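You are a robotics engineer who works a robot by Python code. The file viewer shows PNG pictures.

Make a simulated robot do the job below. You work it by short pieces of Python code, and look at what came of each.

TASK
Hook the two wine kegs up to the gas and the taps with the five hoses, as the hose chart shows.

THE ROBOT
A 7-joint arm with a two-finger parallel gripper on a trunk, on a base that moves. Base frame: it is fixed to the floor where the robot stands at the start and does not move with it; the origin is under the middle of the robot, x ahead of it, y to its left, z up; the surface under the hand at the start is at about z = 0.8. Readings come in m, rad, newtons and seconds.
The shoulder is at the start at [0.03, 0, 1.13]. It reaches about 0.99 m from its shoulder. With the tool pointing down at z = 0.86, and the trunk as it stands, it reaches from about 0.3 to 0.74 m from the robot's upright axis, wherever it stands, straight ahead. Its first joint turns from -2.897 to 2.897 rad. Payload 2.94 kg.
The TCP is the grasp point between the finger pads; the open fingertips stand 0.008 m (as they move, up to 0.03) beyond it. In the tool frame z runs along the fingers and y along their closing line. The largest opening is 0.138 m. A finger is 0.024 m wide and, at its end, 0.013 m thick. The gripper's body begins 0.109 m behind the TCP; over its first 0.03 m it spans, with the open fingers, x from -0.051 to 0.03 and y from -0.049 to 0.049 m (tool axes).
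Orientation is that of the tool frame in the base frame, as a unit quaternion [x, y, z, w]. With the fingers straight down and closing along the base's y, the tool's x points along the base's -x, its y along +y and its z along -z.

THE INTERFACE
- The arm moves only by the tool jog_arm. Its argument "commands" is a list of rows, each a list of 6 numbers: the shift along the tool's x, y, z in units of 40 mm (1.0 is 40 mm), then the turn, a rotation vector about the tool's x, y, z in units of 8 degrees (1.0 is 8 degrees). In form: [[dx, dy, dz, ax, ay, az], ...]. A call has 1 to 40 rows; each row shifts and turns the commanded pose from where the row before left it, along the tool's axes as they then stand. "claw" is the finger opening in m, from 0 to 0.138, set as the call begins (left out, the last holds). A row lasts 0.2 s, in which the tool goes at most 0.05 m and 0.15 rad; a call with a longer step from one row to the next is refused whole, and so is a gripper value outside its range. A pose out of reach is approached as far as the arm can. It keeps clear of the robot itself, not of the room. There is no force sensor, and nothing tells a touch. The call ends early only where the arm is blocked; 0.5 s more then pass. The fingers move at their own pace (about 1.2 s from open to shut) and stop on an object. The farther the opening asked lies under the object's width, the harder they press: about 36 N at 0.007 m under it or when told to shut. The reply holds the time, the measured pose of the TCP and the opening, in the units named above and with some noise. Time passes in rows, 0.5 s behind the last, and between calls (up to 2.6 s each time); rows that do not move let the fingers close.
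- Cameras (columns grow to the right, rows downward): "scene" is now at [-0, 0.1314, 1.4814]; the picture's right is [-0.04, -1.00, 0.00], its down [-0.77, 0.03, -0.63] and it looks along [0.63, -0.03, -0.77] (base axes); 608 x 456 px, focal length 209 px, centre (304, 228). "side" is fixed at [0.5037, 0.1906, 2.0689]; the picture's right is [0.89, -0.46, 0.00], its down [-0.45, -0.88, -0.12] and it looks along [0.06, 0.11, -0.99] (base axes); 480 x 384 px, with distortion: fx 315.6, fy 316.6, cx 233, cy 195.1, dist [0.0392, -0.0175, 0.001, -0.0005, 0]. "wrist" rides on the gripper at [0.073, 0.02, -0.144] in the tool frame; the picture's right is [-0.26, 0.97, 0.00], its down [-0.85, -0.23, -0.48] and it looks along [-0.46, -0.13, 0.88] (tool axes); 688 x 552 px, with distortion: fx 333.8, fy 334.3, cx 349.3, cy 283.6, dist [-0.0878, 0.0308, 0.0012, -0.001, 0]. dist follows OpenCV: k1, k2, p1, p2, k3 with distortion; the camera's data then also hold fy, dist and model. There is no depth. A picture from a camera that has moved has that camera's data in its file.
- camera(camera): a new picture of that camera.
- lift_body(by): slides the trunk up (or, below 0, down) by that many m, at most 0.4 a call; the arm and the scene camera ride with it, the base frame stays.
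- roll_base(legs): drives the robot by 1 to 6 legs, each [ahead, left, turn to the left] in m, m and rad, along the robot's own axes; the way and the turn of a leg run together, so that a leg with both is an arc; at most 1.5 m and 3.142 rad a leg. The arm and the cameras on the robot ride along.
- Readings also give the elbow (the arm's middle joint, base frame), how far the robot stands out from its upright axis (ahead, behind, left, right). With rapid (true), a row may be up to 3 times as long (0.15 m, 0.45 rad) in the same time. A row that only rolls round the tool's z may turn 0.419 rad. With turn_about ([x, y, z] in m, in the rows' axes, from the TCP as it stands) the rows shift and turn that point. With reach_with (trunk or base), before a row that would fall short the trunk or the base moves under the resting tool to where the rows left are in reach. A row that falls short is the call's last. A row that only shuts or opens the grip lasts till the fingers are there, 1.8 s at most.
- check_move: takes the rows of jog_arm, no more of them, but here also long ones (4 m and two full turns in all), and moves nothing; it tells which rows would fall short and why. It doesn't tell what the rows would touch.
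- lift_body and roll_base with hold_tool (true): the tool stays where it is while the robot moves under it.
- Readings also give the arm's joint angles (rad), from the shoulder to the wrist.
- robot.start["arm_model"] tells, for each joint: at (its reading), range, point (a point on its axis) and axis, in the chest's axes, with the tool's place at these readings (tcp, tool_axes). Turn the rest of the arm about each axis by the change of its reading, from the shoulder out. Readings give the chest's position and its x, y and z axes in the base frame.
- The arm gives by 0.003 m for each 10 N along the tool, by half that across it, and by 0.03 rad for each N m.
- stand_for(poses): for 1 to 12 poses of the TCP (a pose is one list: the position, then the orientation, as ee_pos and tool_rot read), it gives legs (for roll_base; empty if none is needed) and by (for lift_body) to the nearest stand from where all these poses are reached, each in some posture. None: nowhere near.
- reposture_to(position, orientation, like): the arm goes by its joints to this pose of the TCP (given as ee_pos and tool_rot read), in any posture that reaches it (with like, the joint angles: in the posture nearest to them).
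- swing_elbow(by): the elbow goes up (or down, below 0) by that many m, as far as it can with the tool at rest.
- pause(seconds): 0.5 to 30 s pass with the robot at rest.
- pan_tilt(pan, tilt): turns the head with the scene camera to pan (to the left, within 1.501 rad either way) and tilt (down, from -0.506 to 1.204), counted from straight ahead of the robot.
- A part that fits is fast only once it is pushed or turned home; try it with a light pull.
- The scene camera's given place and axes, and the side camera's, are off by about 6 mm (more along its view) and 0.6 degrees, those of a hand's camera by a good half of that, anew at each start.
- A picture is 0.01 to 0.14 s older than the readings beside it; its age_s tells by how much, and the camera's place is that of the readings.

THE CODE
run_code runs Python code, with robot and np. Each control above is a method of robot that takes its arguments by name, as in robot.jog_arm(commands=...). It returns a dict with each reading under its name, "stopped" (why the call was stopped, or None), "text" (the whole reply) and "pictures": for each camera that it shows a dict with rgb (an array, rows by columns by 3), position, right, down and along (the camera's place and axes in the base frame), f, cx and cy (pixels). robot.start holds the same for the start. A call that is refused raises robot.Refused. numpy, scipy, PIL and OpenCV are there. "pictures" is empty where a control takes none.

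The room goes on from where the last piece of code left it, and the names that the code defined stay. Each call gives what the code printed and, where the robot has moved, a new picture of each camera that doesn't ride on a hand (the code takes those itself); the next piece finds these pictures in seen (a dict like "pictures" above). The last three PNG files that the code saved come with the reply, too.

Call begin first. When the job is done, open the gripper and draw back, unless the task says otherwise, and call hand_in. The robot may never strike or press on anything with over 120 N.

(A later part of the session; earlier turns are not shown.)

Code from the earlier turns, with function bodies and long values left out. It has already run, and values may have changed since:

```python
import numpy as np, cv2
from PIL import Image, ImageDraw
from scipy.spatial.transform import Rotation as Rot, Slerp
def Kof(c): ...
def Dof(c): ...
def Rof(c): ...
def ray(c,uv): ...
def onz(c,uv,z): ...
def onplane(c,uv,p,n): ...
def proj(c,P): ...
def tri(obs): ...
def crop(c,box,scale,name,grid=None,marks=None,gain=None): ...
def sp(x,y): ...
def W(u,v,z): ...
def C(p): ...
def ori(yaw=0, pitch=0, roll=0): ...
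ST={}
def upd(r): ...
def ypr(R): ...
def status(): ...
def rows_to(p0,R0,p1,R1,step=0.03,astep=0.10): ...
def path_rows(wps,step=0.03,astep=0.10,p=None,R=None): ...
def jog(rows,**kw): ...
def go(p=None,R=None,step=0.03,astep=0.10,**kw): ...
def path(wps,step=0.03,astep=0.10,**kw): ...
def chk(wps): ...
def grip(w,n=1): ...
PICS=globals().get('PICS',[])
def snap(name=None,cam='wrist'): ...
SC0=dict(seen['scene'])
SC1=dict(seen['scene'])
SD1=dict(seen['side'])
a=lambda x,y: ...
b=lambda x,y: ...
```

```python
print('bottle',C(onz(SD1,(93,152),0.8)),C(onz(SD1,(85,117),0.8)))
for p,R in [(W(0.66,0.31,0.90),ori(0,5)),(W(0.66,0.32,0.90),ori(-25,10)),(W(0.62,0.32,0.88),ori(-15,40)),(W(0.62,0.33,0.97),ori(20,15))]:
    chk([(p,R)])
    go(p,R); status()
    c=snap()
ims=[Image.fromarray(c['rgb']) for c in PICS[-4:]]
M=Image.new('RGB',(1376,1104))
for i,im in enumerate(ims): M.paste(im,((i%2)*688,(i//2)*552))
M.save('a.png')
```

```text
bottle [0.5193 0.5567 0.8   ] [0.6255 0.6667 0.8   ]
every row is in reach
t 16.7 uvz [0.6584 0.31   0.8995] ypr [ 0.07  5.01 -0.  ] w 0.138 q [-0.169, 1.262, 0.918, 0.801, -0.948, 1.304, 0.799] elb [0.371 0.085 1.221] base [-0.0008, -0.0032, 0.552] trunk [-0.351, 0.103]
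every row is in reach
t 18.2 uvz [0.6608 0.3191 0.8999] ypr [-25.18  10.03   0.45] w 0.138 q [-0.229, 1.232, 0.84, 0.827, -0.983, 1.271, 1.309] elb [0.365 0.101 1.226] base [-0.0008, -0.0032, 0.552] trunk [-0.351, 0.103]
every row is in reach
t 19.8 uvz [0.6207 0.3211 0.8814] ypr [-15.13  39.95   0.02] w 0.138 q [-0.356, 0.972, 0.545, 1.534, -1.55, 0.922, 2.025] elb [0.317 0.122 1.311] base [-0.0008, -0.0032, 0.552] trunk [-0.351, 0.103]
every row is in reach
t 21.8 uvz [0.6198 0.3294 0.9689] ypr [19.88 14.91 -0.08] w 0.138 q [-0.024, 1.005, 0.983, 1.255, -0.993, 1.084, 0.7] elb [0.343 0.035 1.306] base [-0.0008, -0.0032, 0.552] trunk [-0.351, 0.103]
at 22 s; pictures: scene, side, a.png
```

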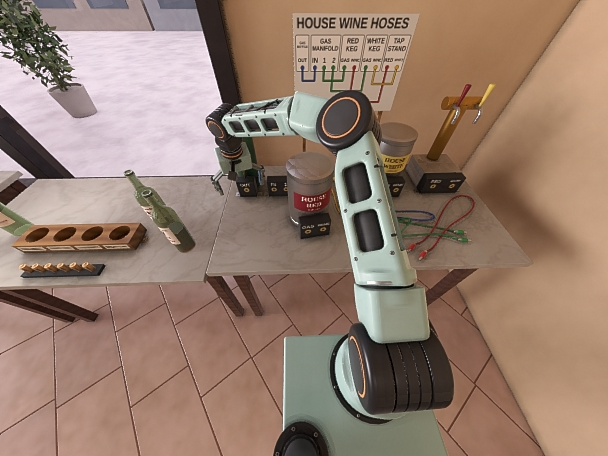

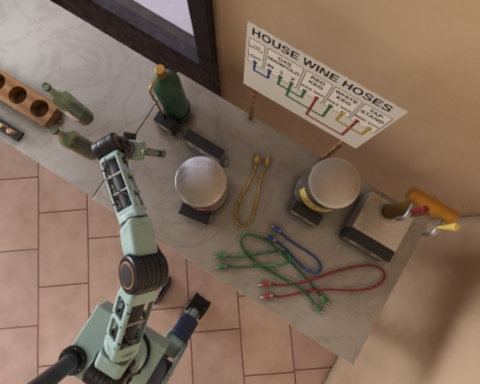

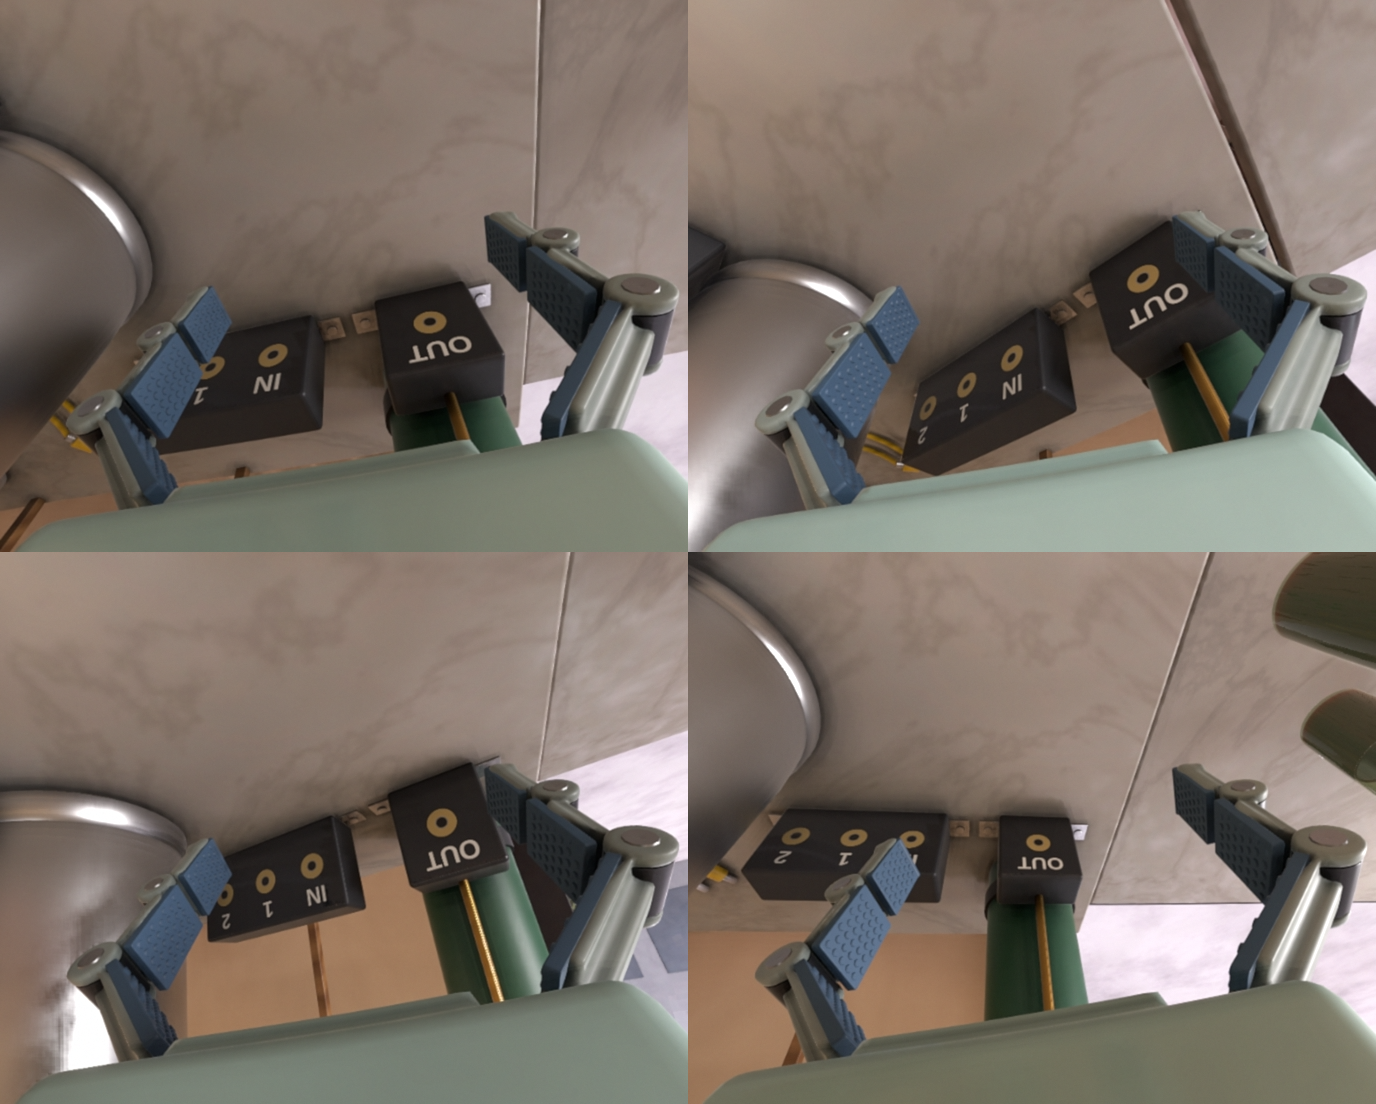

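```python
lib3 = r'''
from scipy import ndimage as ndi
from scipy.optimize import least_squares
def ring(c,uv,rad=22,dbg=False):
    x0,y0=int(uv[0])-rad,int(uv[1])-rad; k=4
    im=np.array(Image.fromarray(c['rgb']).crop((x0,y0,x0+2*rad,y0+2*rad)).resize((2*rad*k,2*rad*k),Image.BICUBIC)).astype(float)
    s=(im[...,0]+im[...,1])/2-im[...,2]
    s=ndi.gaussian_filter(s,2)
    cen=s[rad*k//2:rad*k*3//2,rad*k//2:rad*k*3//2]
    hi=np.percentile(cen,93); lo=np.percentile(s,15)
    m=s>(hi+lo)/2
    m=ndi.binary_fill_holes(m); L,n=ndi.label(m)
    if n==0: return None
    cs=ndi.center_of_mass(m,L,range(1,n+1)); ar=ndi.sum(m,L,range(1,n+1))
    d=[np.hypot(a-rad*k,b-rad*k)+(1e4 if A<300 else 0) for (a,b),A in zip(cs,ar)]
    mm=(L==np.argmin(d)+1).astype(np.uint8)
    ct=max(cv2.findContours(mm,cv2.RETR_EXTERNAL,cv2.CHAIN_APPROX_NONE)[0],key=len)
    (ex,ey),(ea,eb),an=cv2.fitEllipse(ct)
    fill=mm.sum()/(np.pi*ea*eb/4)
    return np.array([x0+(ex+.5)/k-.5,y0+(ey+.5)/k-.5]),(ea/k,eb/k,an,fill)
'''
open('lib3.py','w').write(lib3); exec(lib3)
print([(c['id'],C(c['p']).round(3)) for c in PICS])
G={2:{'OUT':(468,289),'IN':(391,325),'1':(359,340),'2':(329,353)},
3:{'OUT':(447,280),'IN':(347,330),'1':(310,347),'2':(276,364)},
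4:{'OUT':(394,289),'IN':(265,318)},
5:{'OUT':(430,322),'IN':(273,355)},
6:{'OUT':(454,278),'IN':(324,358),'1':(279,385),'2':(240,408)},
7:{'OUT':(442,270),'IN':(312,313),'1':(266,329)},
8:{'OUT':(350,291),'1':(165,286),'2':(107,284)}}
OBS=[]
for i,d in G.items():
    for n,uv in d.items():
        p,e=ring(PICS[i],uv); OBS.append((i,n,p)); print(i,n,p.round(2),np.round(e,2))
for n in ['OUT','IN','1','2']:
    P,e=tri([(PICS[i],p) for i,m,p in OBS if m==n]); print(n,C(P),e)
for c in PICS:
    print(c['R'].T@(c['position']-c['p']), Rot.from_matrix(c['R'].T@Rof(c)).as_rotvec())
```

```text
[(0, array([ 0.399, -0.101,  1.151])), (1, array([ 0.399, -0.102,  1.151])), (2, array([0.521, 0.281, 1.118])), (3, array([0.58 , 0.329, 0.97 ])), (4, array([0.622, 0.331, 0.922])), (5, array([0.658, 0.31 , 0.9  ])), (6, array([0.661, 0.319, 0.9  ])), (7, array([0.621, 0.321, 0.881])), (8, array([0.62 , 0.329, 0.969]))]
2 OUT [467.87 288.64] [10.31 17.52 69.41  1.04]
2 IN [390.36 324.05] [ 9.82 16.23 58.55  1.04]
2 1 [358.62 338.31] [ 9.46 15.77 55.43  1.04]
2 2 [328.55 351.83] [ 9.03 15.47 50.34  1.04]
3 OUT [446.75 280.61] [17.04 23.88 59.92  1.02]
3 IN [346.78 329.58] [14.2  21.01 41.03  1.03]
3 1 [309.24 347.78] [12.92 20.12 36.49  1.03]
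3 2 [275.4  364.13] [11.52 19.51 34.27  1.03]
4 OUT [393.98 288.89] [21.75 26.72 78.46  1.02]
4 IN [265.1  318.24] [19.28 25.77 52.38  1.02]
5 OUT [429.52 321.95] [21.53 32.55 83.55  1.02]
5 IN [272.57 354.96] [18.96 31.17 60.33  1.02]
6 OUT [454.67 278.21] [22.79 34.74 54.78  1.02]
6 IN [323.52 357.7 ] [16.53 28.86 34.43  1.02]
6 1 [278.36 384.56] [13.99 27.48 31.04  1.02]
6 2 [239.71 407.56] [11.6  26.44 29.32  1.03]
7 OUT [441.42 270.25] [27.47 30.23 65.64  1.02]
7 IN [311.59 313.53] [21.49 25.58 23.32  1.02]
7 1 [265.16 329.01] [18.52 24.29 17.27  1.02]
8 OUT [349.88 290.4 ] [16.33 23.79 98.35  1.02]
8 1 [165.44 285.39] [16.01 27.07 75.84  1.02]
8 2 [107.62 283.78] [15.3  28.69 72.55  1.02]
OUT [0.7432 0.3495 0.8452] [array([0.5, 0.3]), array([ 0.8, -0.5]), array([ 1. , -0.2]), array([-0.3, -0.9]), array([-0. ,  1.5]), array([-0.5,  0.7]), array([-1.1, -1.2])]
IN [0.7417 0.2235 0.8454] [array([0.1, 0.3]), array([ 0.3, -0.4]), array([ 0.5, -0.3]), array([-0.9, -1.3]), array([0.4, 1.1]), array([-0.4,  0.4])]
1 [0.7402 0.169  0.8463] [array([0.3, 0.1]), array([ 0.5, -0.4]), array([0.7, 0.9]), array([0.3, 0.5]), array([-1.3, -1.9])]
2 [0.7384 0.1154 0.8481] [array([ 0.4, -0. ]), array([ 0.5, -0.1]), array([0.4, 1.2]), array([-1.2, -1.7])]
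[ 0.0741  0.0206 -0.143 ] [-0.3498 -0.4518  1.7954]
[ 0.0732  0.0215 -0.1439] [-0.3469 -0.4528  1.7957]
[ 0.0745  0.0197 -0.1437] [-0.3486 -0.4562  1.7911]
[ 0.0728  0.0187 -0.1449] [-0.3467 -0.4548  1.7926]
[ 0.0759  0.0174 -0.1451] [-0.3473 -0.4539  1.795 ]
[ 0.0744  0.019  -0.145 ] [-0.3462 -0.4538  1.7927]
[ 0.0756  0.0184 -0.1445] [-0.3487 -0.4555  1.7951]
[ 0.0749  0.0178 -0.1456] [-0.3501 -0.454   1.793 ]
[ 0.0731  0.0205 -0.1444] [-0.3469 -0.4519  1.7902]
at 22 s; pictures: none, as the robot has not moved
```

```python
def corr(c,x,mode):
    d=dict(c)
    if mode=='cam': Rc=Rof(c); p=np.array(c['position'])
    else:
        Rc=c['R']@Rot.from_rotvec([-0.348,-0.454,1.7935]).as_matrix(); p=c['p']+c['R']@np.array([0.073,0.02,-0.144])
    p=p+Rc@x[:3]; Rc=Rc@Rot.from_rotvec(x[3:6]).as_matrix()
    d['position']=p; d['right'],d['down'],d['along']=Rc.T
    return d
def BA(OBS,mode,verbose=True):
    names=sorted(set(n for i,n,p in OBS))
    P0=[tri([(PICS[i],p) for i,m,p in OBS if m==n])[0] for n in names]
    def f(x):
        cs={i:corr(PICS[i],x,mode) for i in set(o[0] for o in OBS)}
        r=[proj(cs[i],x[6+3*names.index(n):9+3*names.index(n)])-p for i,n,p in OBS]
        return np.r_[np.concatenate(r),x[:3]/0.004*0.4,x[3:6]/0.007*0.4]
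    s=least_squares(f,np.r_[np.zeros(6),np.concatenate(P0)],x_scale=0.001)
    res=s.fun[:-6].reshape(-1,2)
    if verbose:
        print(mode,'rms',res.std(),'x',s.x[:6],'sd',np.sqrt(np.diag(np.linalg.inv(s.jac.T@s.jac)))[:6]*res.std())
        for j,n in enumerate(names): print('  ',n,C(s.x[6+3*j:9+3*j]))
    return s.x[:6],{n:s.x[6+3*j:9+3*j] for j,n in enumerate(names)},res
x1,P1,res=BA(OBS,'cam'); print(res.T.round(1))
x2,P2,res=BA(OBS,'ee'); print(res.T.round(1))
for i in range(5):
    r=upd(robot.pause(seconds=0.5)); c=robot.camera(camera='wrist')['pictures']['wrist']
    print(C(ST['p']),ypr(ST['R']).round(2),C(c['position']),c['along'],r['joint angles'],ring(c,(350,290))[0])
```

```text
cam rms 0.4030609545164099 x [ 0.0033 -0.0021  0.0005  0.0009  0.0033 -0.0016] sd [0.0007 0.0009 0.0011 0.0018 0.0017 0.0031]
   1 [0.7408 0.1742 0.8449]
   2 [0.7397 0.1199 0.8459]
   IN [0.7424 0.2283 0.8439]
   OUT [0.7434 0.3542 0.8437]
[[-0.1 -0.2  0.   0.   0.4  0.   0.1  0.   1.1  0.9  0.1 -0.1 -0.4  0.   0.2 -0.  -0.4 -0.5 -0.  -0.9 -0.2  0. ]
 [ 0.3  0.5  0.2  0.2 -1.  -0.6 -0.7 -0.5  0.1  0.1 -0.1 -0.3  0.2  0.4  0.2  0.4  0.2  0.1  0.3  0.3 -0.2 -0.1]]
ee rms 0.4205793714965165 x [-0.0001 -0.0006 -0.0012 -0.0041  0.0077 -0.0018] sd [0.0008 0.0009 0.0012 0.0019 0.0018 0.0032]
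   1 [0.7441 0.1713 0.8466]
   2 [0.7434 0.1161 0.8468]
   IN [0.7446 0.2272 0.8469]
   OUT [0.7464 0.3529 0.8458]
[[ 0.   0.2 -0.3 -0.4  0.7  0.7  0.2  0.1 -1.1 -1.1  0.2  0.2  0.5  0.4 -0.  -0.2 -0.5 -0.  -0.3  0.3  0.3  0.3]
 [-0.3 -0.1  0.1  0.1  0.2  0.3  0.2  0.2 -0.9 -0.9  0.   0.   0.  -0.1 -0.2 -0.4  0.6  0.6  0.   0.   0.2  0.3]]
[0.6196 0.3299 0.9692] [19.87 15.01 -0.13] [0.5107 0.311  1.09  ] [ 0.5132  0.4509 -0.7303] [-0.024, 1.004, 0.981, 1.255, -0.995, 1.082, 0.703] [349.4921 289.7457]
[0.6196 0.3299 0.9692] [19.87 15.01 -0.13] [0.5107 0.311  1.09  ] [ 0.5134  0.4509 -0.7302] [-0.024, 1.004, 0.981, 1.255, -0.995, 1.082, 0.703] [349.4621 289.6698]
[0.6196 0.3299 0.9692] [19.87 15.01 -0.13] [0.5107 0.311  1.09  ] [ 0.5134  0.4509 -0.7302] [-0.024, 1.004, 0.981, 1.255, -0.995, 1.082, 0.703] [349.4657 289.6784]
[0.6196 0.3299 0.9692] [19.87 15.01 -0.13] [0.5107 0.311  1.09  ] [ 0.5134  0.4509 -0.7302] [-0.024, 1.004, 0.981, 1.255, -0.995, 1.082, 0.703] [349.501  289.6923]
[0.6196 0.3299 0.9692] [19.87 15.01 -0.13] [0.5107 0.311  1.09  ] [ 0.5134  0.4509 -0.7302] [-0.024, 1.004, 0.981, 1.255, -0.995, 1.082, 0.703] [349.4756 289.6868]
at 24 s; pictures: scene, side
```

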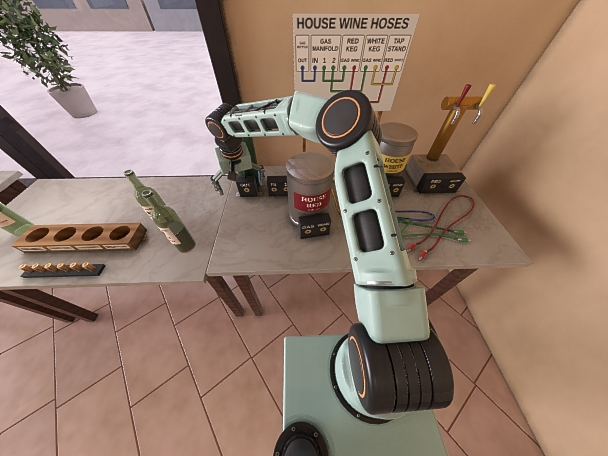

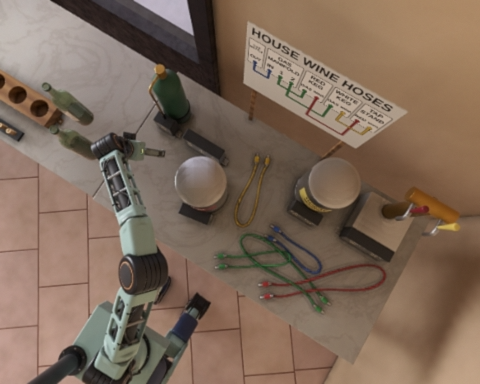

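```python
_snap=snap
def snap(name=None,cam='wrist',wait=0.5):
    if wait: upd(robot.pause(seconds=wait))
    return _snap(name,cam)
XC=x1
def cc(c): return corr(c,XC,'cam')
# table height from box's bottom corners
for n,obs in {'OUT bl':[(5,(375,299)),(4,(349,263)),(7,(388,241)),(6,(401,270))],'OUT br':[(5,(463,281)),(4,(424,247)),(7,(472,210))],'MAN br':[(5,(314,316)),(4,(294,278)),(7,(333,264)),(6,(348,309))]}.items():
    P,e=tri([(cc(PICS[i]),p) for i,p in obs]); print(n,C(P),e)
print('chest front',C(onz(SC1,(284,337),0.97)),'bin',C(onz(SC0,(545,385),0.3)))
path([(W(0.55,0.30,1.16),ori(0,10)),(W(0.45,0.0,1.16),ori(0,10)),(W(0.50,-0.22,1.02),ori(0,0))]); status()
c=snap('a.png')
go(W(0.52,-0.40,1.02),ori(-15,0)); status()
c=snap('b.png')
```

```text
OUT bl [0.743  0.3165 0.8003] [array([ 0.6, -0.2]), array([ 0.8, -0.3]), array([-0.7, -0.2]), array([-0.7,  1.2])]
OUT br [0.7454 0.3926 0.8005] [array([-0.3,  0.4]), array([ 0.9, -0.6]), array([-0.7,  0.5])]
MAN br [0.7445 0.2579 0.8018] [array([-1.9, -0.3]), array([1.2, 0.3]), array([-0.6,  0.3]), array([ 1.1, -0.7])]
chest front [0.1094 0.1704 0.97  ] bin [-0.5061 -0.8148  0.3   ]
t 30.2 uvz [ 0.5014 -0.2221  1.0214] ypr [ 0.26 -0.16  0.28] w 0.138 q [1.157, 0.768, 1.117, 1.583, -0.712, 1.253, 0.073] elb [ 0.161 -0.228  1.377] base [-0.0008, -0.0032, 0.552] trunk [-0.351, 0.103]
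t 32.3 uvz [ 0.5217 -0.3988  1.0205] ypr [-14.65  -0.     0.  ] w 0.138 q [1.091, 1.002, 0.972, 1.005, -0.775, 1.461, -0.063] elb [ 0.198 -0.269  1.31 ] base [-0.0008, -0.0032, 0.552] trunk [-0.351, 0.103]
at 33 s; pictures: scene, side, a.png, b.png
```

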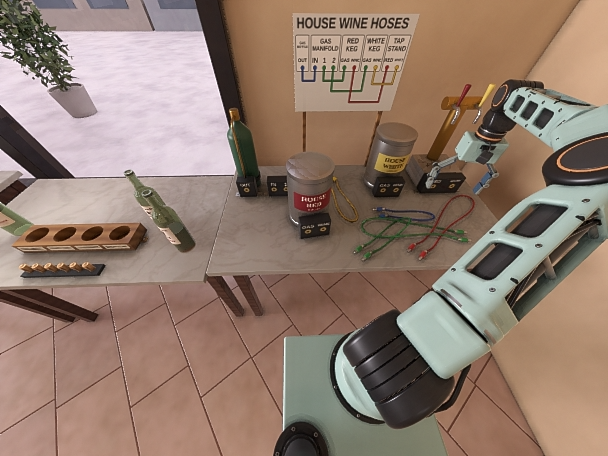

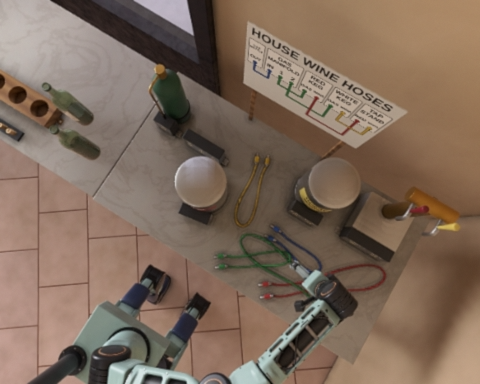

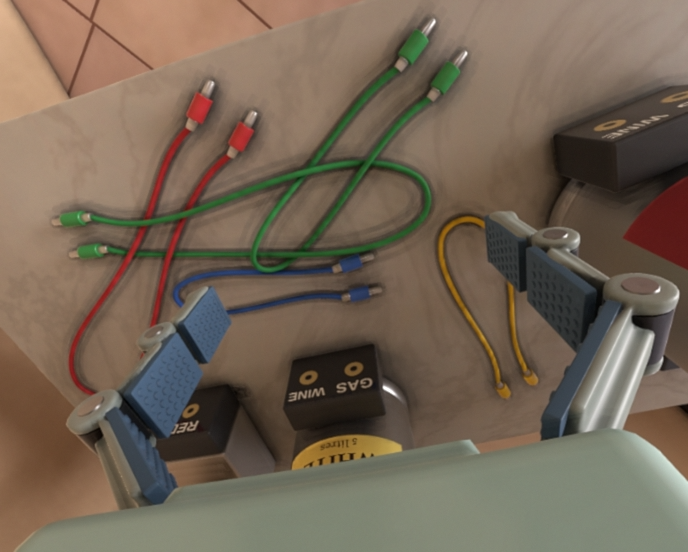

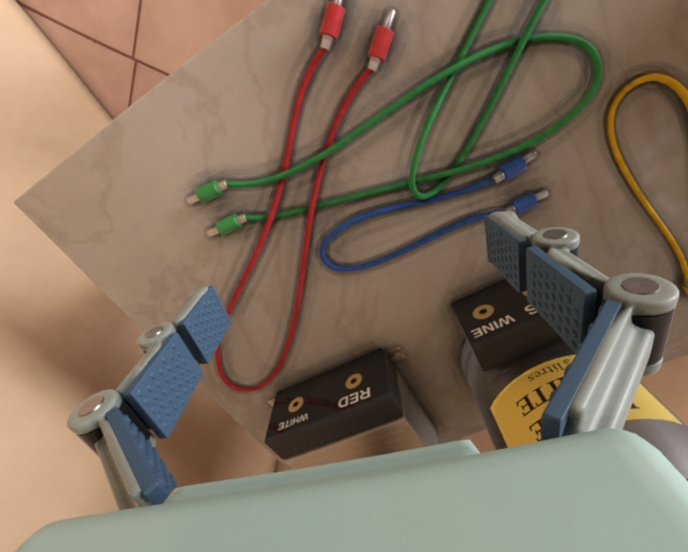

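```python
ids=[]
for p,R in [(W(0.60,-0.44,0.92),ori(-10,20)),(W(0.60,-0.30,0.90),ori(0,20)),(W(0.58,-0.36,0.90),ori(20,35)),(W(0.50,-0.22,0.90),ori(0,0))]:
    chk([(p,R)])
    go(p,R); status()
    c=snap(); ids.append(c['id'])
def sheet(ids,name):
    M=Image.new('RGB',(1376,552*((len(ids)+1)//2)))
    for i,k in enumerate(ids): M.paste(Image.fromarray(PICS[k]['rgb']),((i%2)*688,(i//2)*552))
    M.save(name)
sheet(ids,'a.png'); print(ids)
grip(0.02); status(); c=snap('b.png'); print(c['id'])
```

```text
every row is in reach
t 34.3 uvz [ 0.6011 -0.4408  0.9226] ypr [-10.02  19.81  -0.08] w 0.138 q [1.161, 1.176, 0.993, 1.087, -0.883, 0.955, -0.134] elb [ 0.189 -0.3    1.251] base [-0.0008, -0.0032, 0.552] trunk [-0.351, 0.103]
every row is in reach
err (array([-0.0013,  0.0015, -0.0024]), array([ 0.2686, -0.2914, -0.1181]))
t 36.2 uvz [ 0.5987 -0.2985  0.8976] ypr [ 0.02 20.29 -0.29] w 0.138 q [1.157, 1.045, 0.983, 1.527, -0.972, 0.742, 0.061] elb [ 0.182 -0.284  1.295] base [-0.0008, -0.0032, 0.552] trunk [-0.351, 0.103]
every row is in reach
t 38.1 uvz [ 0.5815 -0.3605  0.9001] ypr [19.79 34.66  0.02] w 0.138 q [1.452, 1.312, 1.234, 1.442, -0.888, 0.759, -0.654] elb [ 0.103 -0.347  1.212] base [-0.0008, -0.0032, 0.552] trunk [-0.351, 0.103]
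every row is in reach
t 40.6 uvz [ 0.4987 -0.2183  0.9013] ypr [-0.1 -0.   0. ] w 0.138 q [1.096, 0.911, 0.976, 1.703, -0.871, 1.023, 0.188] elb [ 0.19  -0.251  1.336] base [-0.0008, -0.0032, 0.552] trunk [-0.351, 0.103]
[11, 12, 13, 14]
t 42.4 uvz [ 0.4988 -0.2185  0.9013] ypr [ 0.04 -0.    0.  ] w 0.0196 q [1.096, 0.911, 0.976, 1.703, -0.871, 1.023, 0.187] elb [ 0.19  -0.251  1.336] base [-0.0008, -0.0032, 0.552] trunk [-0.351, 0.103]
15
at 43 s; pictures: scene, side, a.png, b.png
```

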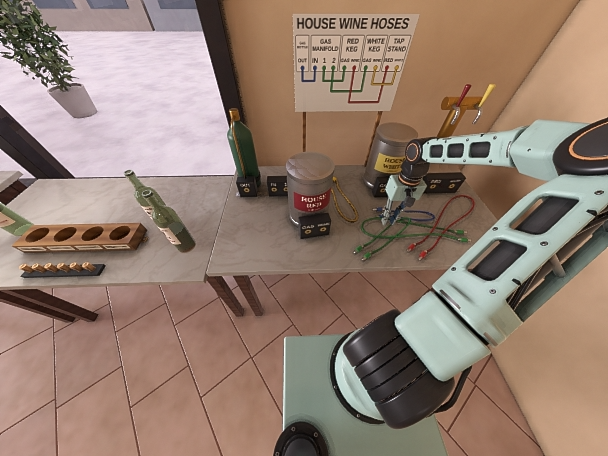

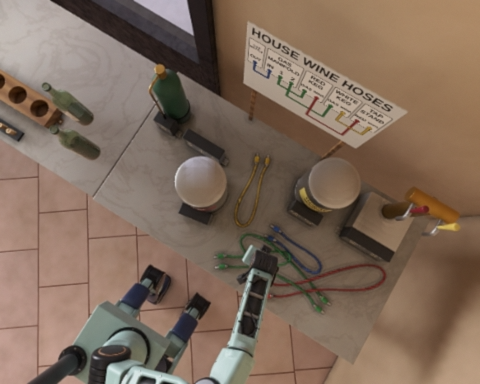

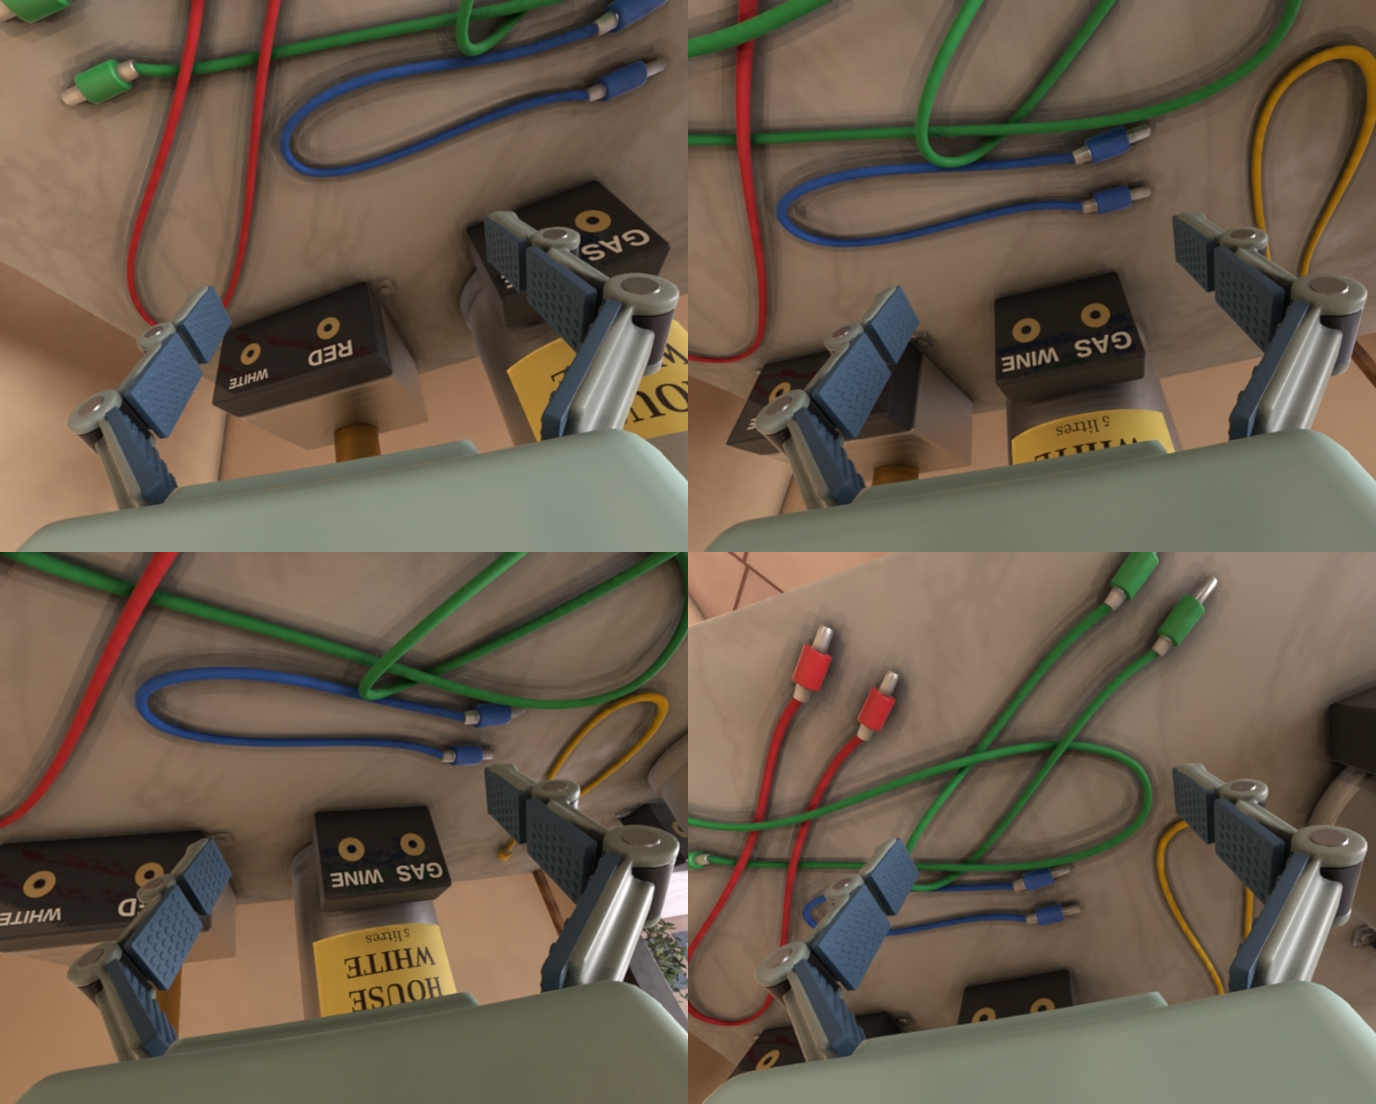

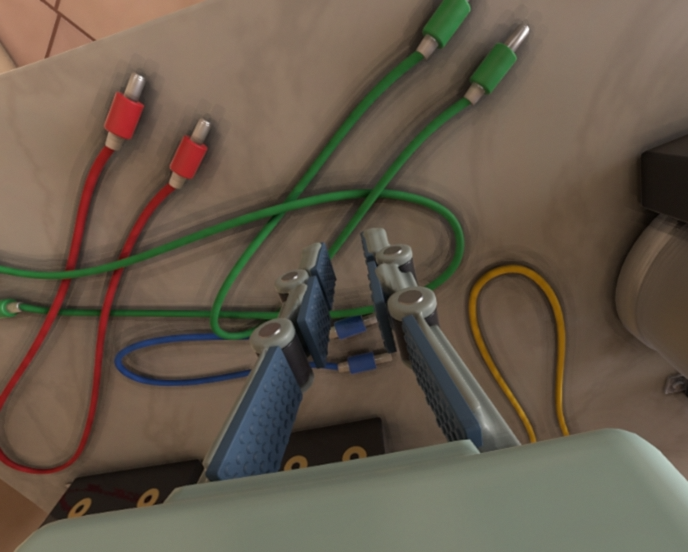

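```python
crop(PICS[15],(90,60,230,200),8,'a.png',grid=10)
crop(PICS[15],(260,210,440,380),7,'b.png',grid=10)
crop(PICS[11],(50,40,160,120),8,'c.png',grid=10)
G={11:{'TR':(328,328),'TW':(250,353),'WG':(592,222)},12:{'WW':(339,330),'WG':(407,315)},13:{'WW':(351,297),'WG':(412,293),'TW':(39,333)},
10:{'TR':(354,381),'TW':(296,405),'WW':(483,312)},9:{'WW':(309,378),'WG':(353,369),'RW':(610,126)},0:{'WG':(302,373),'WW':(270,379),'RW':(454,219)}}
for i,d in G.items():
    for n,uv in d.items():
        p,e=ring(PICS[i],uv); OBS.append((i,n,p)); print(i,n,p.round(2),np.round(e,2))
x1,P1,res=BA(OBS,'cam'); print(res.T.round(1))
x2,P2,res=BA(OBS,'ee'); print(res.T.round(1))
```

```text
11 TR [327.78 327.73] [18.78 25.06 47.78  1.02]
11 TW [250.18 353.57] [15.73 23.99 39.28  1.02]
11 WG [592.5 220.6] [21.62 35.53 89.1   1.02]
12 WW [337.87 329.74] [23.09 28.81 64.92  1.02]
12 WG [406.95 314.77] [23.94 28.69 80.29  1.02]
13 WW [350.93 296.84] [ 23.48  26.14 109.23   1.02]
13 WG [412.25 291.98] [ 21.07  25.25 123.22   1.02]
13 TW [ 39.   331.87] [23.2  34.28 60.61  1.02]
10 TR [353.26 380.73] [12.18 18.82 50.02  1.03]
10 TW [295.37 404.08] [10.94 18.62 45.48  1.03]
10 WW [482.75 311.47] [13.62 21.79 71.54  1.03]
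9 WW [308.11 377.32] [12.58 19.09 64.48  1.03]
9 WG [353.29 368.56] [13.16 19.15 70.03  1.03]
9 RW [609.48 124.87] [ 8.08 34.32 75.05  1.03]
0 WG [301.36 373.22] [ 9.54 14.28 65.05  1.04]
0 WW [270.08 379.16] [ 9.09 14.19 61.19  1.04]
0 RW [453.9  218.26] [ 7.86 18.74 71.69  1.04]
cam rms 0.40612569661241543 x [ 0.0031 -0.0024  0.0013  0.0006  0.0043 -0.0025] sd [0.0006 0.0007 0.0006 0.001  0.001  0.0013]
   1 [0.7408 0.1747 0.8448]
   2 [0.7398 0.1205 0.8456]
   IN [0.7422 0.2288 0.8438]
   OUT [0.7431 0.3543 0.8435]
   RW [0.4965 0.0309 0.8419]
   TR [ 0.7235 -0.5066  0.8511]
   TW [ 0.7276 -0.5991  0.8467]
   WG [ 0.7136 -0.2677  0.8429]
   WW [ 0.7124 -0.328   0.843 ]
[[-0.2 -0.2  0.1  0.1  0.3  0.   0.2  0.1  1.1  0.8  0.1 -0.  -0.3 -0.   0.2  0.  -0.3 -0.5 -0.  -1.  -0.2 -0.1  0.2 -0.3 -0.3 -0.4 -0.   0.3  0.   0.4 -0.3
  -0.5  0.4  0.3  0.6 -0.  -0.2 -0.4  0.1]
 [ 0.3  0.5  0.2  0.1 -1.  -0.6 -0.7 -0.5  0.   0.  -0.1 -0.2  0.2  0.4  0.2  0.4  0.2  0.1  0.3  0.2 -0.2 -0.2 -0.1 -0.9 -0.5  0.4  0.8 -0.6 -0.1  0.4  0.1
   0.7  0.7 -0.6 -0.3 -0.1  0.2 -0.1  0.1]]
ee rms 0.4015452696182574 x [ 0.0001  0.0003  0.0005 -0.0004  0.0076  0.0026] sd [0.0006 0.0007 0.0006 0.001  0.001  0.0013]
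   1 [0.7434 0.1721 0.8459]
   2 [0.7429 0.1168 0.8455]
   IN [0.7441 0.2277 0.8464]
   OUT [0.7459 0.3526 0.8461]
   RW [0.4999 0.0272 0.8472]
   TR [ 0.7295 -0.5109  0.8492]
   TW [ 0.7286 -0.6002  0.8488]
   WG [ 0.7146 -0.2707  0.8472]
   WW [ 0.7145 -0.3309  0.8466]
[[ 0.2  0.5  0.2 -0.   0.7  0.8  0.3  0.1 -1.3 -1.3  0.4  0.1  0.5  0.4 -0.1 -0.3 -0.5 -0.2 -0.6 -0.   0.2  0.   0.2  0.2 -0.6  0.1  0.4  0.3  0.5 -0.  -0.3
  -0.2 -0.2 -0.   0.  -0.2 -0.2 -0.1  0.3]
 [-0.2 -0.1  0.1  0.2  0.2  0.3  0.2  0.2 -0.7 -0.7 -0.1  0.  -0.4 -0.3 -0.4 -0.5  0.6  0.6 -0.   0.3  0.3  0.3 -0.1 -0.3  0.1  0.5  0.7 -0.5 -0.2  0.1  0.1
   0.2  0.4 -0.1 -0.3 -0.3 -0.4 -0.4  0.4]]
at 43 s; pictures: a.png, b.png, c.png
```

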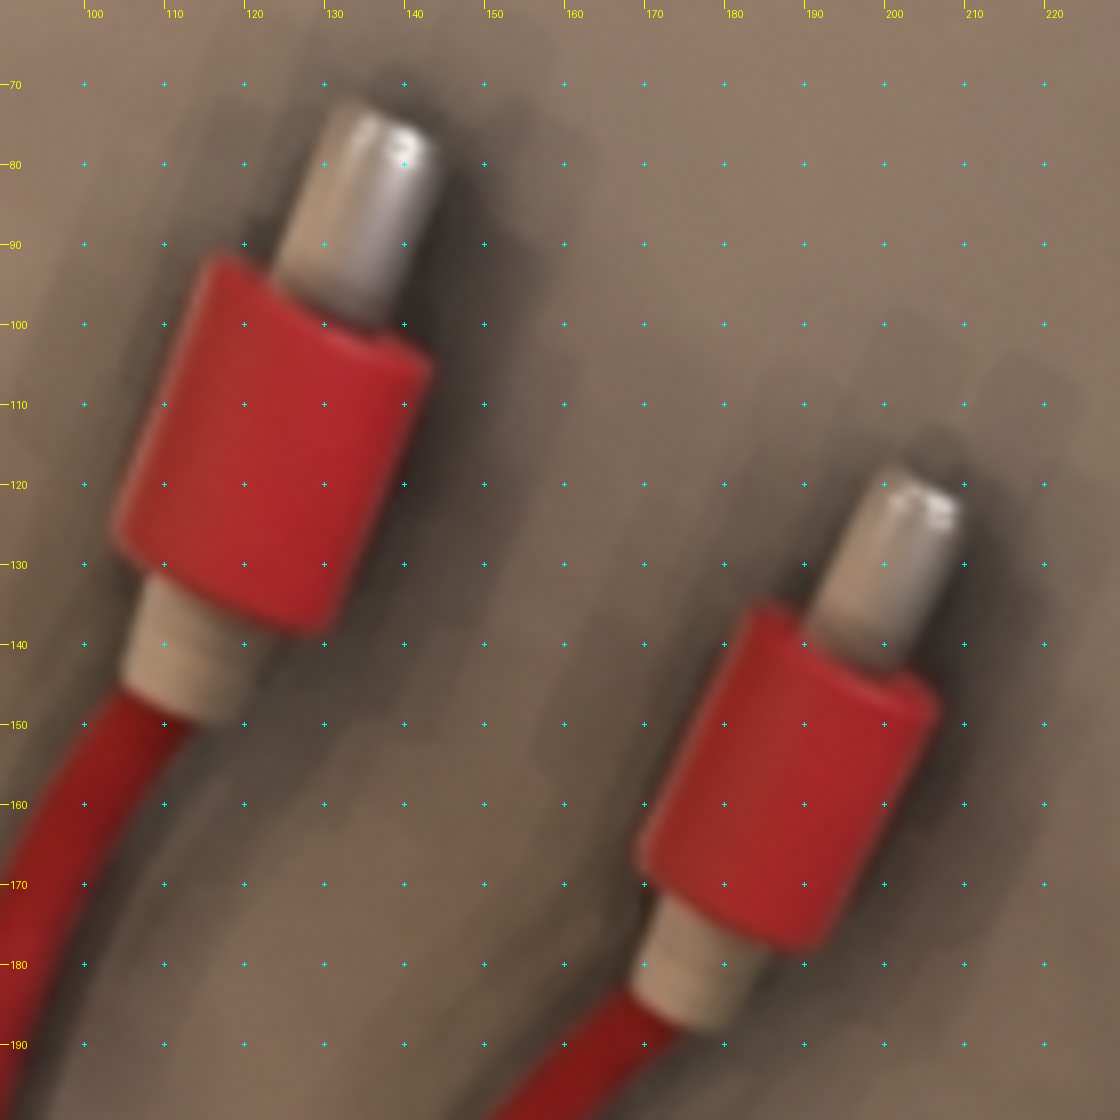

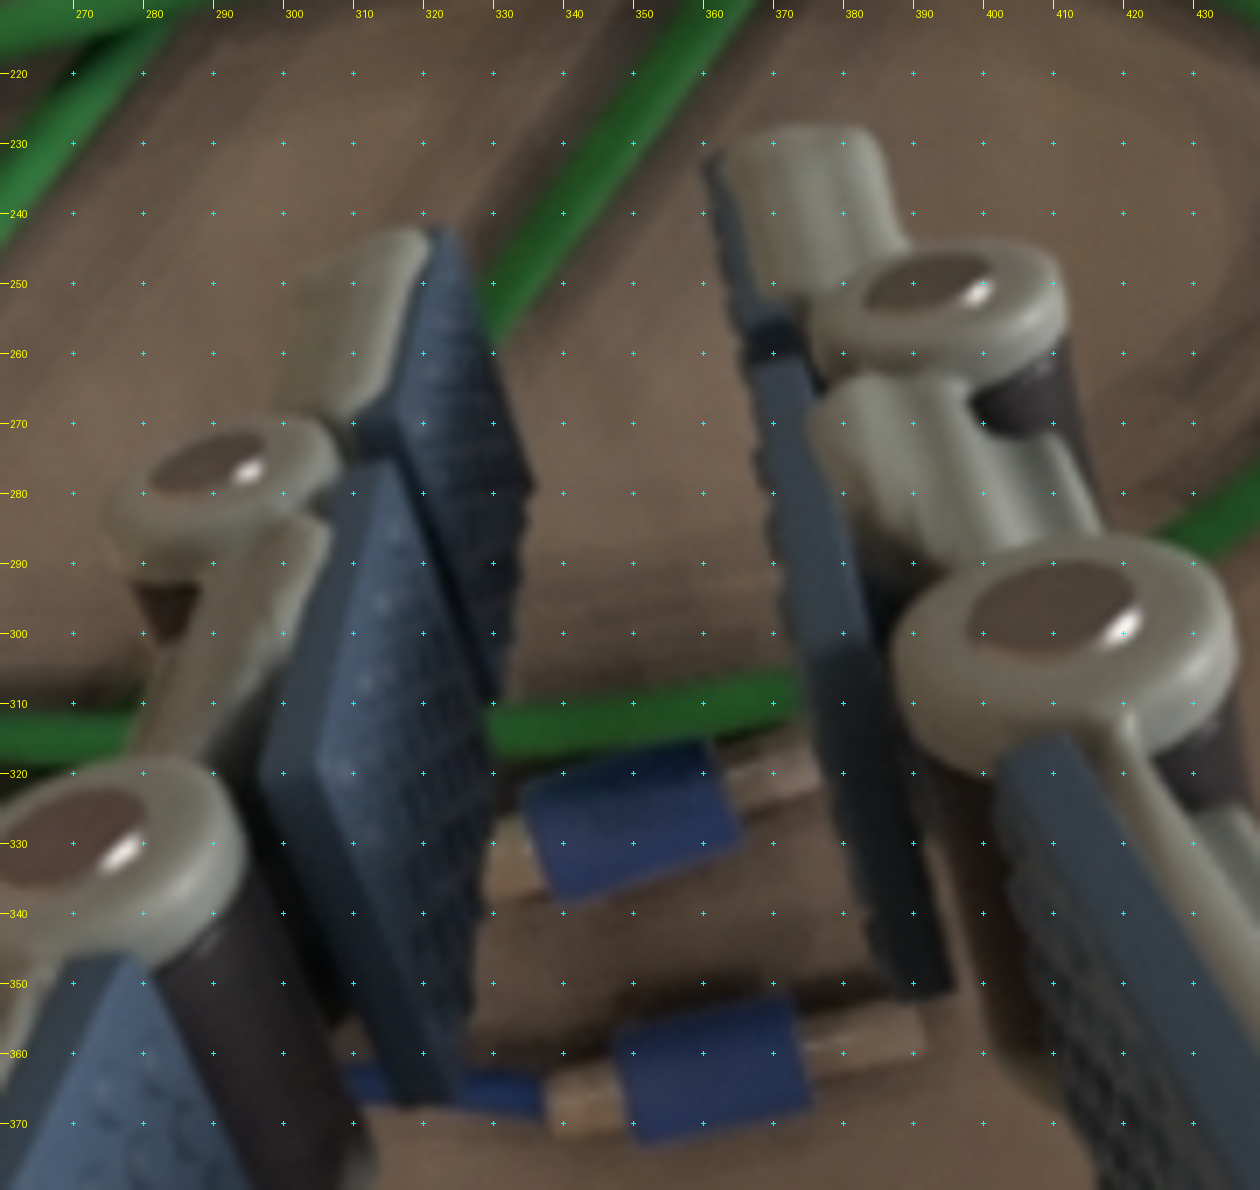

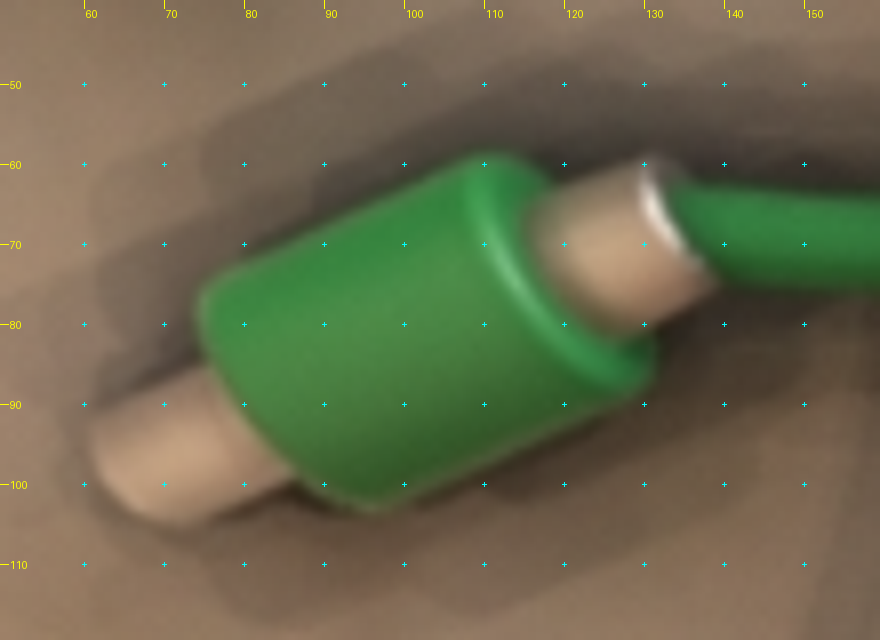

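```python
XC=x2; SOCK=dict(P2)
def cc(c): return corr(c,XC,'ee')
def tcam(c):
    d=dict(c); d['p']=np.zeros(3); d['R']=np.eye(3); return corr(d,XC,'ee')
T=tcam(PICS[15]); print(T['position'])
for n,uv,y in [('L tip near',(323,242),-0.0098),('L tip far',(336,279),-0.0098),('L base near',(316,270),-0.0098),('L base far',(331,310),-0.0098),('L2 near',(305,319),-0.0098),('L2 far',(325,366),-0.0098)]:
    print(n,onplane(T,uv,[0,y,0],np.array([0,1.,0])))
for n,uv,x in [('L tip near',(323,242),0.012),('L tip far',(336,279),-0.012),('R tip near',(360,232),0.012),('L base near',(316,270),0.012),('open L',(211,286),0.012),('open R',(485,216),0.012)]:
    print(n,onplane(T,uv,[x,0,0],np.array([1.,0,0])))
for n,uv,y in [('open L near',(211,286),-0.069),('open L far',(232,321),-0.069),('open R near',(485,216),0.069),('open R far',(488,263),0.069)]:
    print(n,onplane(T,uv,[0,y,0],np.array([0,1.,0])))
c=cc(PICS[15])
pts={n:onz(c,uv,0.81) for n,uv in dict(tip=(138,74.5),f1=(116,91),f2=(143.5,104.5),b1=(103.5,126),b2=(130,138.5),fer=(111,147),n1=(123.5,95),n2=(138,101)).items()}
for n in pts: print(n,C(pts[n]))
d=lambda a,b:np.linalg.norm(a-b)
f=(pts['f1']+pts['f2'])/2;b_=(pts['b1']+pts['b2'])/2
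print('dia',d(pts['f1'],pts['f2']),'body',d(f,b_),'nose',d(f,pts['tip']),'fer',d(b_,pts['fer']),'nose dia',d(pts['n1'],pts['n2']))
# ring size
c=cc(PICS[7]); print('ring dia',30.2/334*np.linalg.norm(SOCK['OUT']-c['position']))
for n,obs in {'OUT bl':[(5,(375,299)),(4,(349,263)),(7,(388,241)),(6,(401,270))],'OUT br':[(5,(463,281)),(4,(424,247)),(7,(472,210))],'Wbox bl':[(12,(306,299)),(13,(314,260)),(9,(292,361))],'Wbox br':[(12,(427,271)),(13,(429,254)),(9,(375,344))],'Wbox tl':[(12,(309,383)),(13,(317,347)),(9,(283,405))],'Wbox tr':[(12,(456,355)),(13,(450,339)),(9,(383,389))]}.items():
    P,e=tri([(cc(PICS[i]),p) for i,p in obs]); print(n,C(P),e)
```

```text
[ 0.0725  0.0199 -0.1437]
L tip near [ 0.0117 -0.0098  0.0264]
L tip far [-0.0134 -0.0098  0.0292]
L base near [ 0.014  -0.0098 -0.0126]
L base far [-0.0087 -0.0098 -0.0108]
L2 near [ 0.0156 -0.0098 -0.0524]
L2 far [-0.0066 -0.0098 -0.0514]
L tip near [ 0.012  -0.0097  0.0255]
L tip far [-0.012  -0.0093  0.0265]
R tip near [0.012  0.011  0.0262]
L base near [ 0.012  -0.0108 -0.0082]
open L [ 0.012  -0.0685  0.0047]
open R [0.012  0.0706 0.0054]
open L near [ 0.0116 -0.069   0.0055]
open L far [-0.0126 -0.069   0.0079]
open R near [0.0139 0.069  0.0006]
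open R far [-0.0109  0.069   0.0018]
tip [ 0.3728 -0.3176  0.81  ]
f1 [ 0.3768 -0.3359  0.81  ]
f2 [ 0.3888 -0.3229  0.81  ]
b1 [ 0.3923 -0.3555  0.81  ]
b2 [ 0.4044 -0.3424  0.81  ]
fer [ 0.4053 -0.358   0.81  ]
n1 [ 0.3802 -0.3325  0.81  ]
n2 [ 0.3859 -0.3253  0.81  ]
dia 0.017680053788957747 body 0.02495263519820266 nose 0.015500624487987794 fer 0.011437694021696523 nose dia 0.009225572037954861
ring dia 0.025485226176787574
OUT bl [0.7453 0.3156 0.8033] [array([ 1.2, -0. ]), array([-1. , -0.9]), array([-0.2,  0.5]), array([0.3, 0.6])]
OUT br [0.7492 0.3918 0.8026] [array([0.8, 0.7]), array([-0.6, -1.2]), array([-0. ,  0.7])]
Wbox bl [ 0.7181 -0.3604  0.802 ] [array([-0.1,  1.1]), array([-0.1, -0.4]), array([ 0.2, -0.5])]
Wbox br [ 0.7183 -0.241   0.8031] [array([2.2, 1. ]), array([-0.9, -0.3]), array([-0.8, -0.6])]
Wbox tl [ 0.7204 -0.3626  0.8856] [array([-3.3, -0.3]), array([ 4.6, -4.4]), array([-1.2,  3.7])]
Wbox tr [ 0.7194 -0.241   0.8912] [array([2.6, 2.1]), array([ 2.3, -5.6]), array([-2.9,  3.5])]
at 43 s; pictures: none, as the robot has not moved
```

```python
ids=[]
grip(0.138)
for p,R in [(W(0.42,-0.08,0.97),ori(25,15)),(W(0.41,0.05,0.93),ori(9,25)),(W(0.42,0.15,0.93),ori(-10,15)),(W(0.44,0.05,0.90),ori(9,25))]:
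    chk([(p,R)])
    go(p,R); status()
    c=snap(); ids.append(c['id'])
sheet(ids,'a.png'); print(ids)
```

```text
every row is in reach
t 46.0 uvz [ 0.4202 -0.0812  0.9695] ypr [24.85 15.27 -0.02] w 0.1377 q [1.513, 0.648, 1.445, 2.285, -0.838, 0.686, 0.03] elb [ 0.075 -0.22   1.416] base [-0.0008, -0.0032, 0.552] trunk [-0.351, 0.103]
every row is in reach
t 48.0 uvz [0.4087 0.0487 0.9302] ypr [ 9.18 24.62 -0.1 ] w 0.1377 q [0.6, 0.216, 0.761, 2.55, -1.583, 0.127, 1.503] elb [ 0.128 -0.036  1.474] base [-0.0008, -0.0032, 0.552] trunk [-0.351, 0.103]
every row is in reach
t 49.9 uvz [0.4216 0.1516 0.9297] ypr [-9.8  15.1  -0.02] w 0.1377 q [0.321, 0.447, 0.911, 2.258, -0.998, 0.618, 1.508] elb [ 0.203 -0.03   1.447] base [-0.0008, -0.0032, 0.552] trunk [-0.351, 0.103]
every row is in reach
t 51.7 uvz [0.4388 0.0497 0.8997] ypr [ 8.7  24.8   0.44] w 0.1377 q [0.548, 0.398, 0.709, 2.473, -1.951, 0.223, 1.82] elb [ 0.181 -0.068  1.451] base [-0.0008, -0.0032, 0.552] trunk [-0.351, 0.103]
[16, 17, 18, 19]
at 52 s; pictures: scene, side, a.png
```

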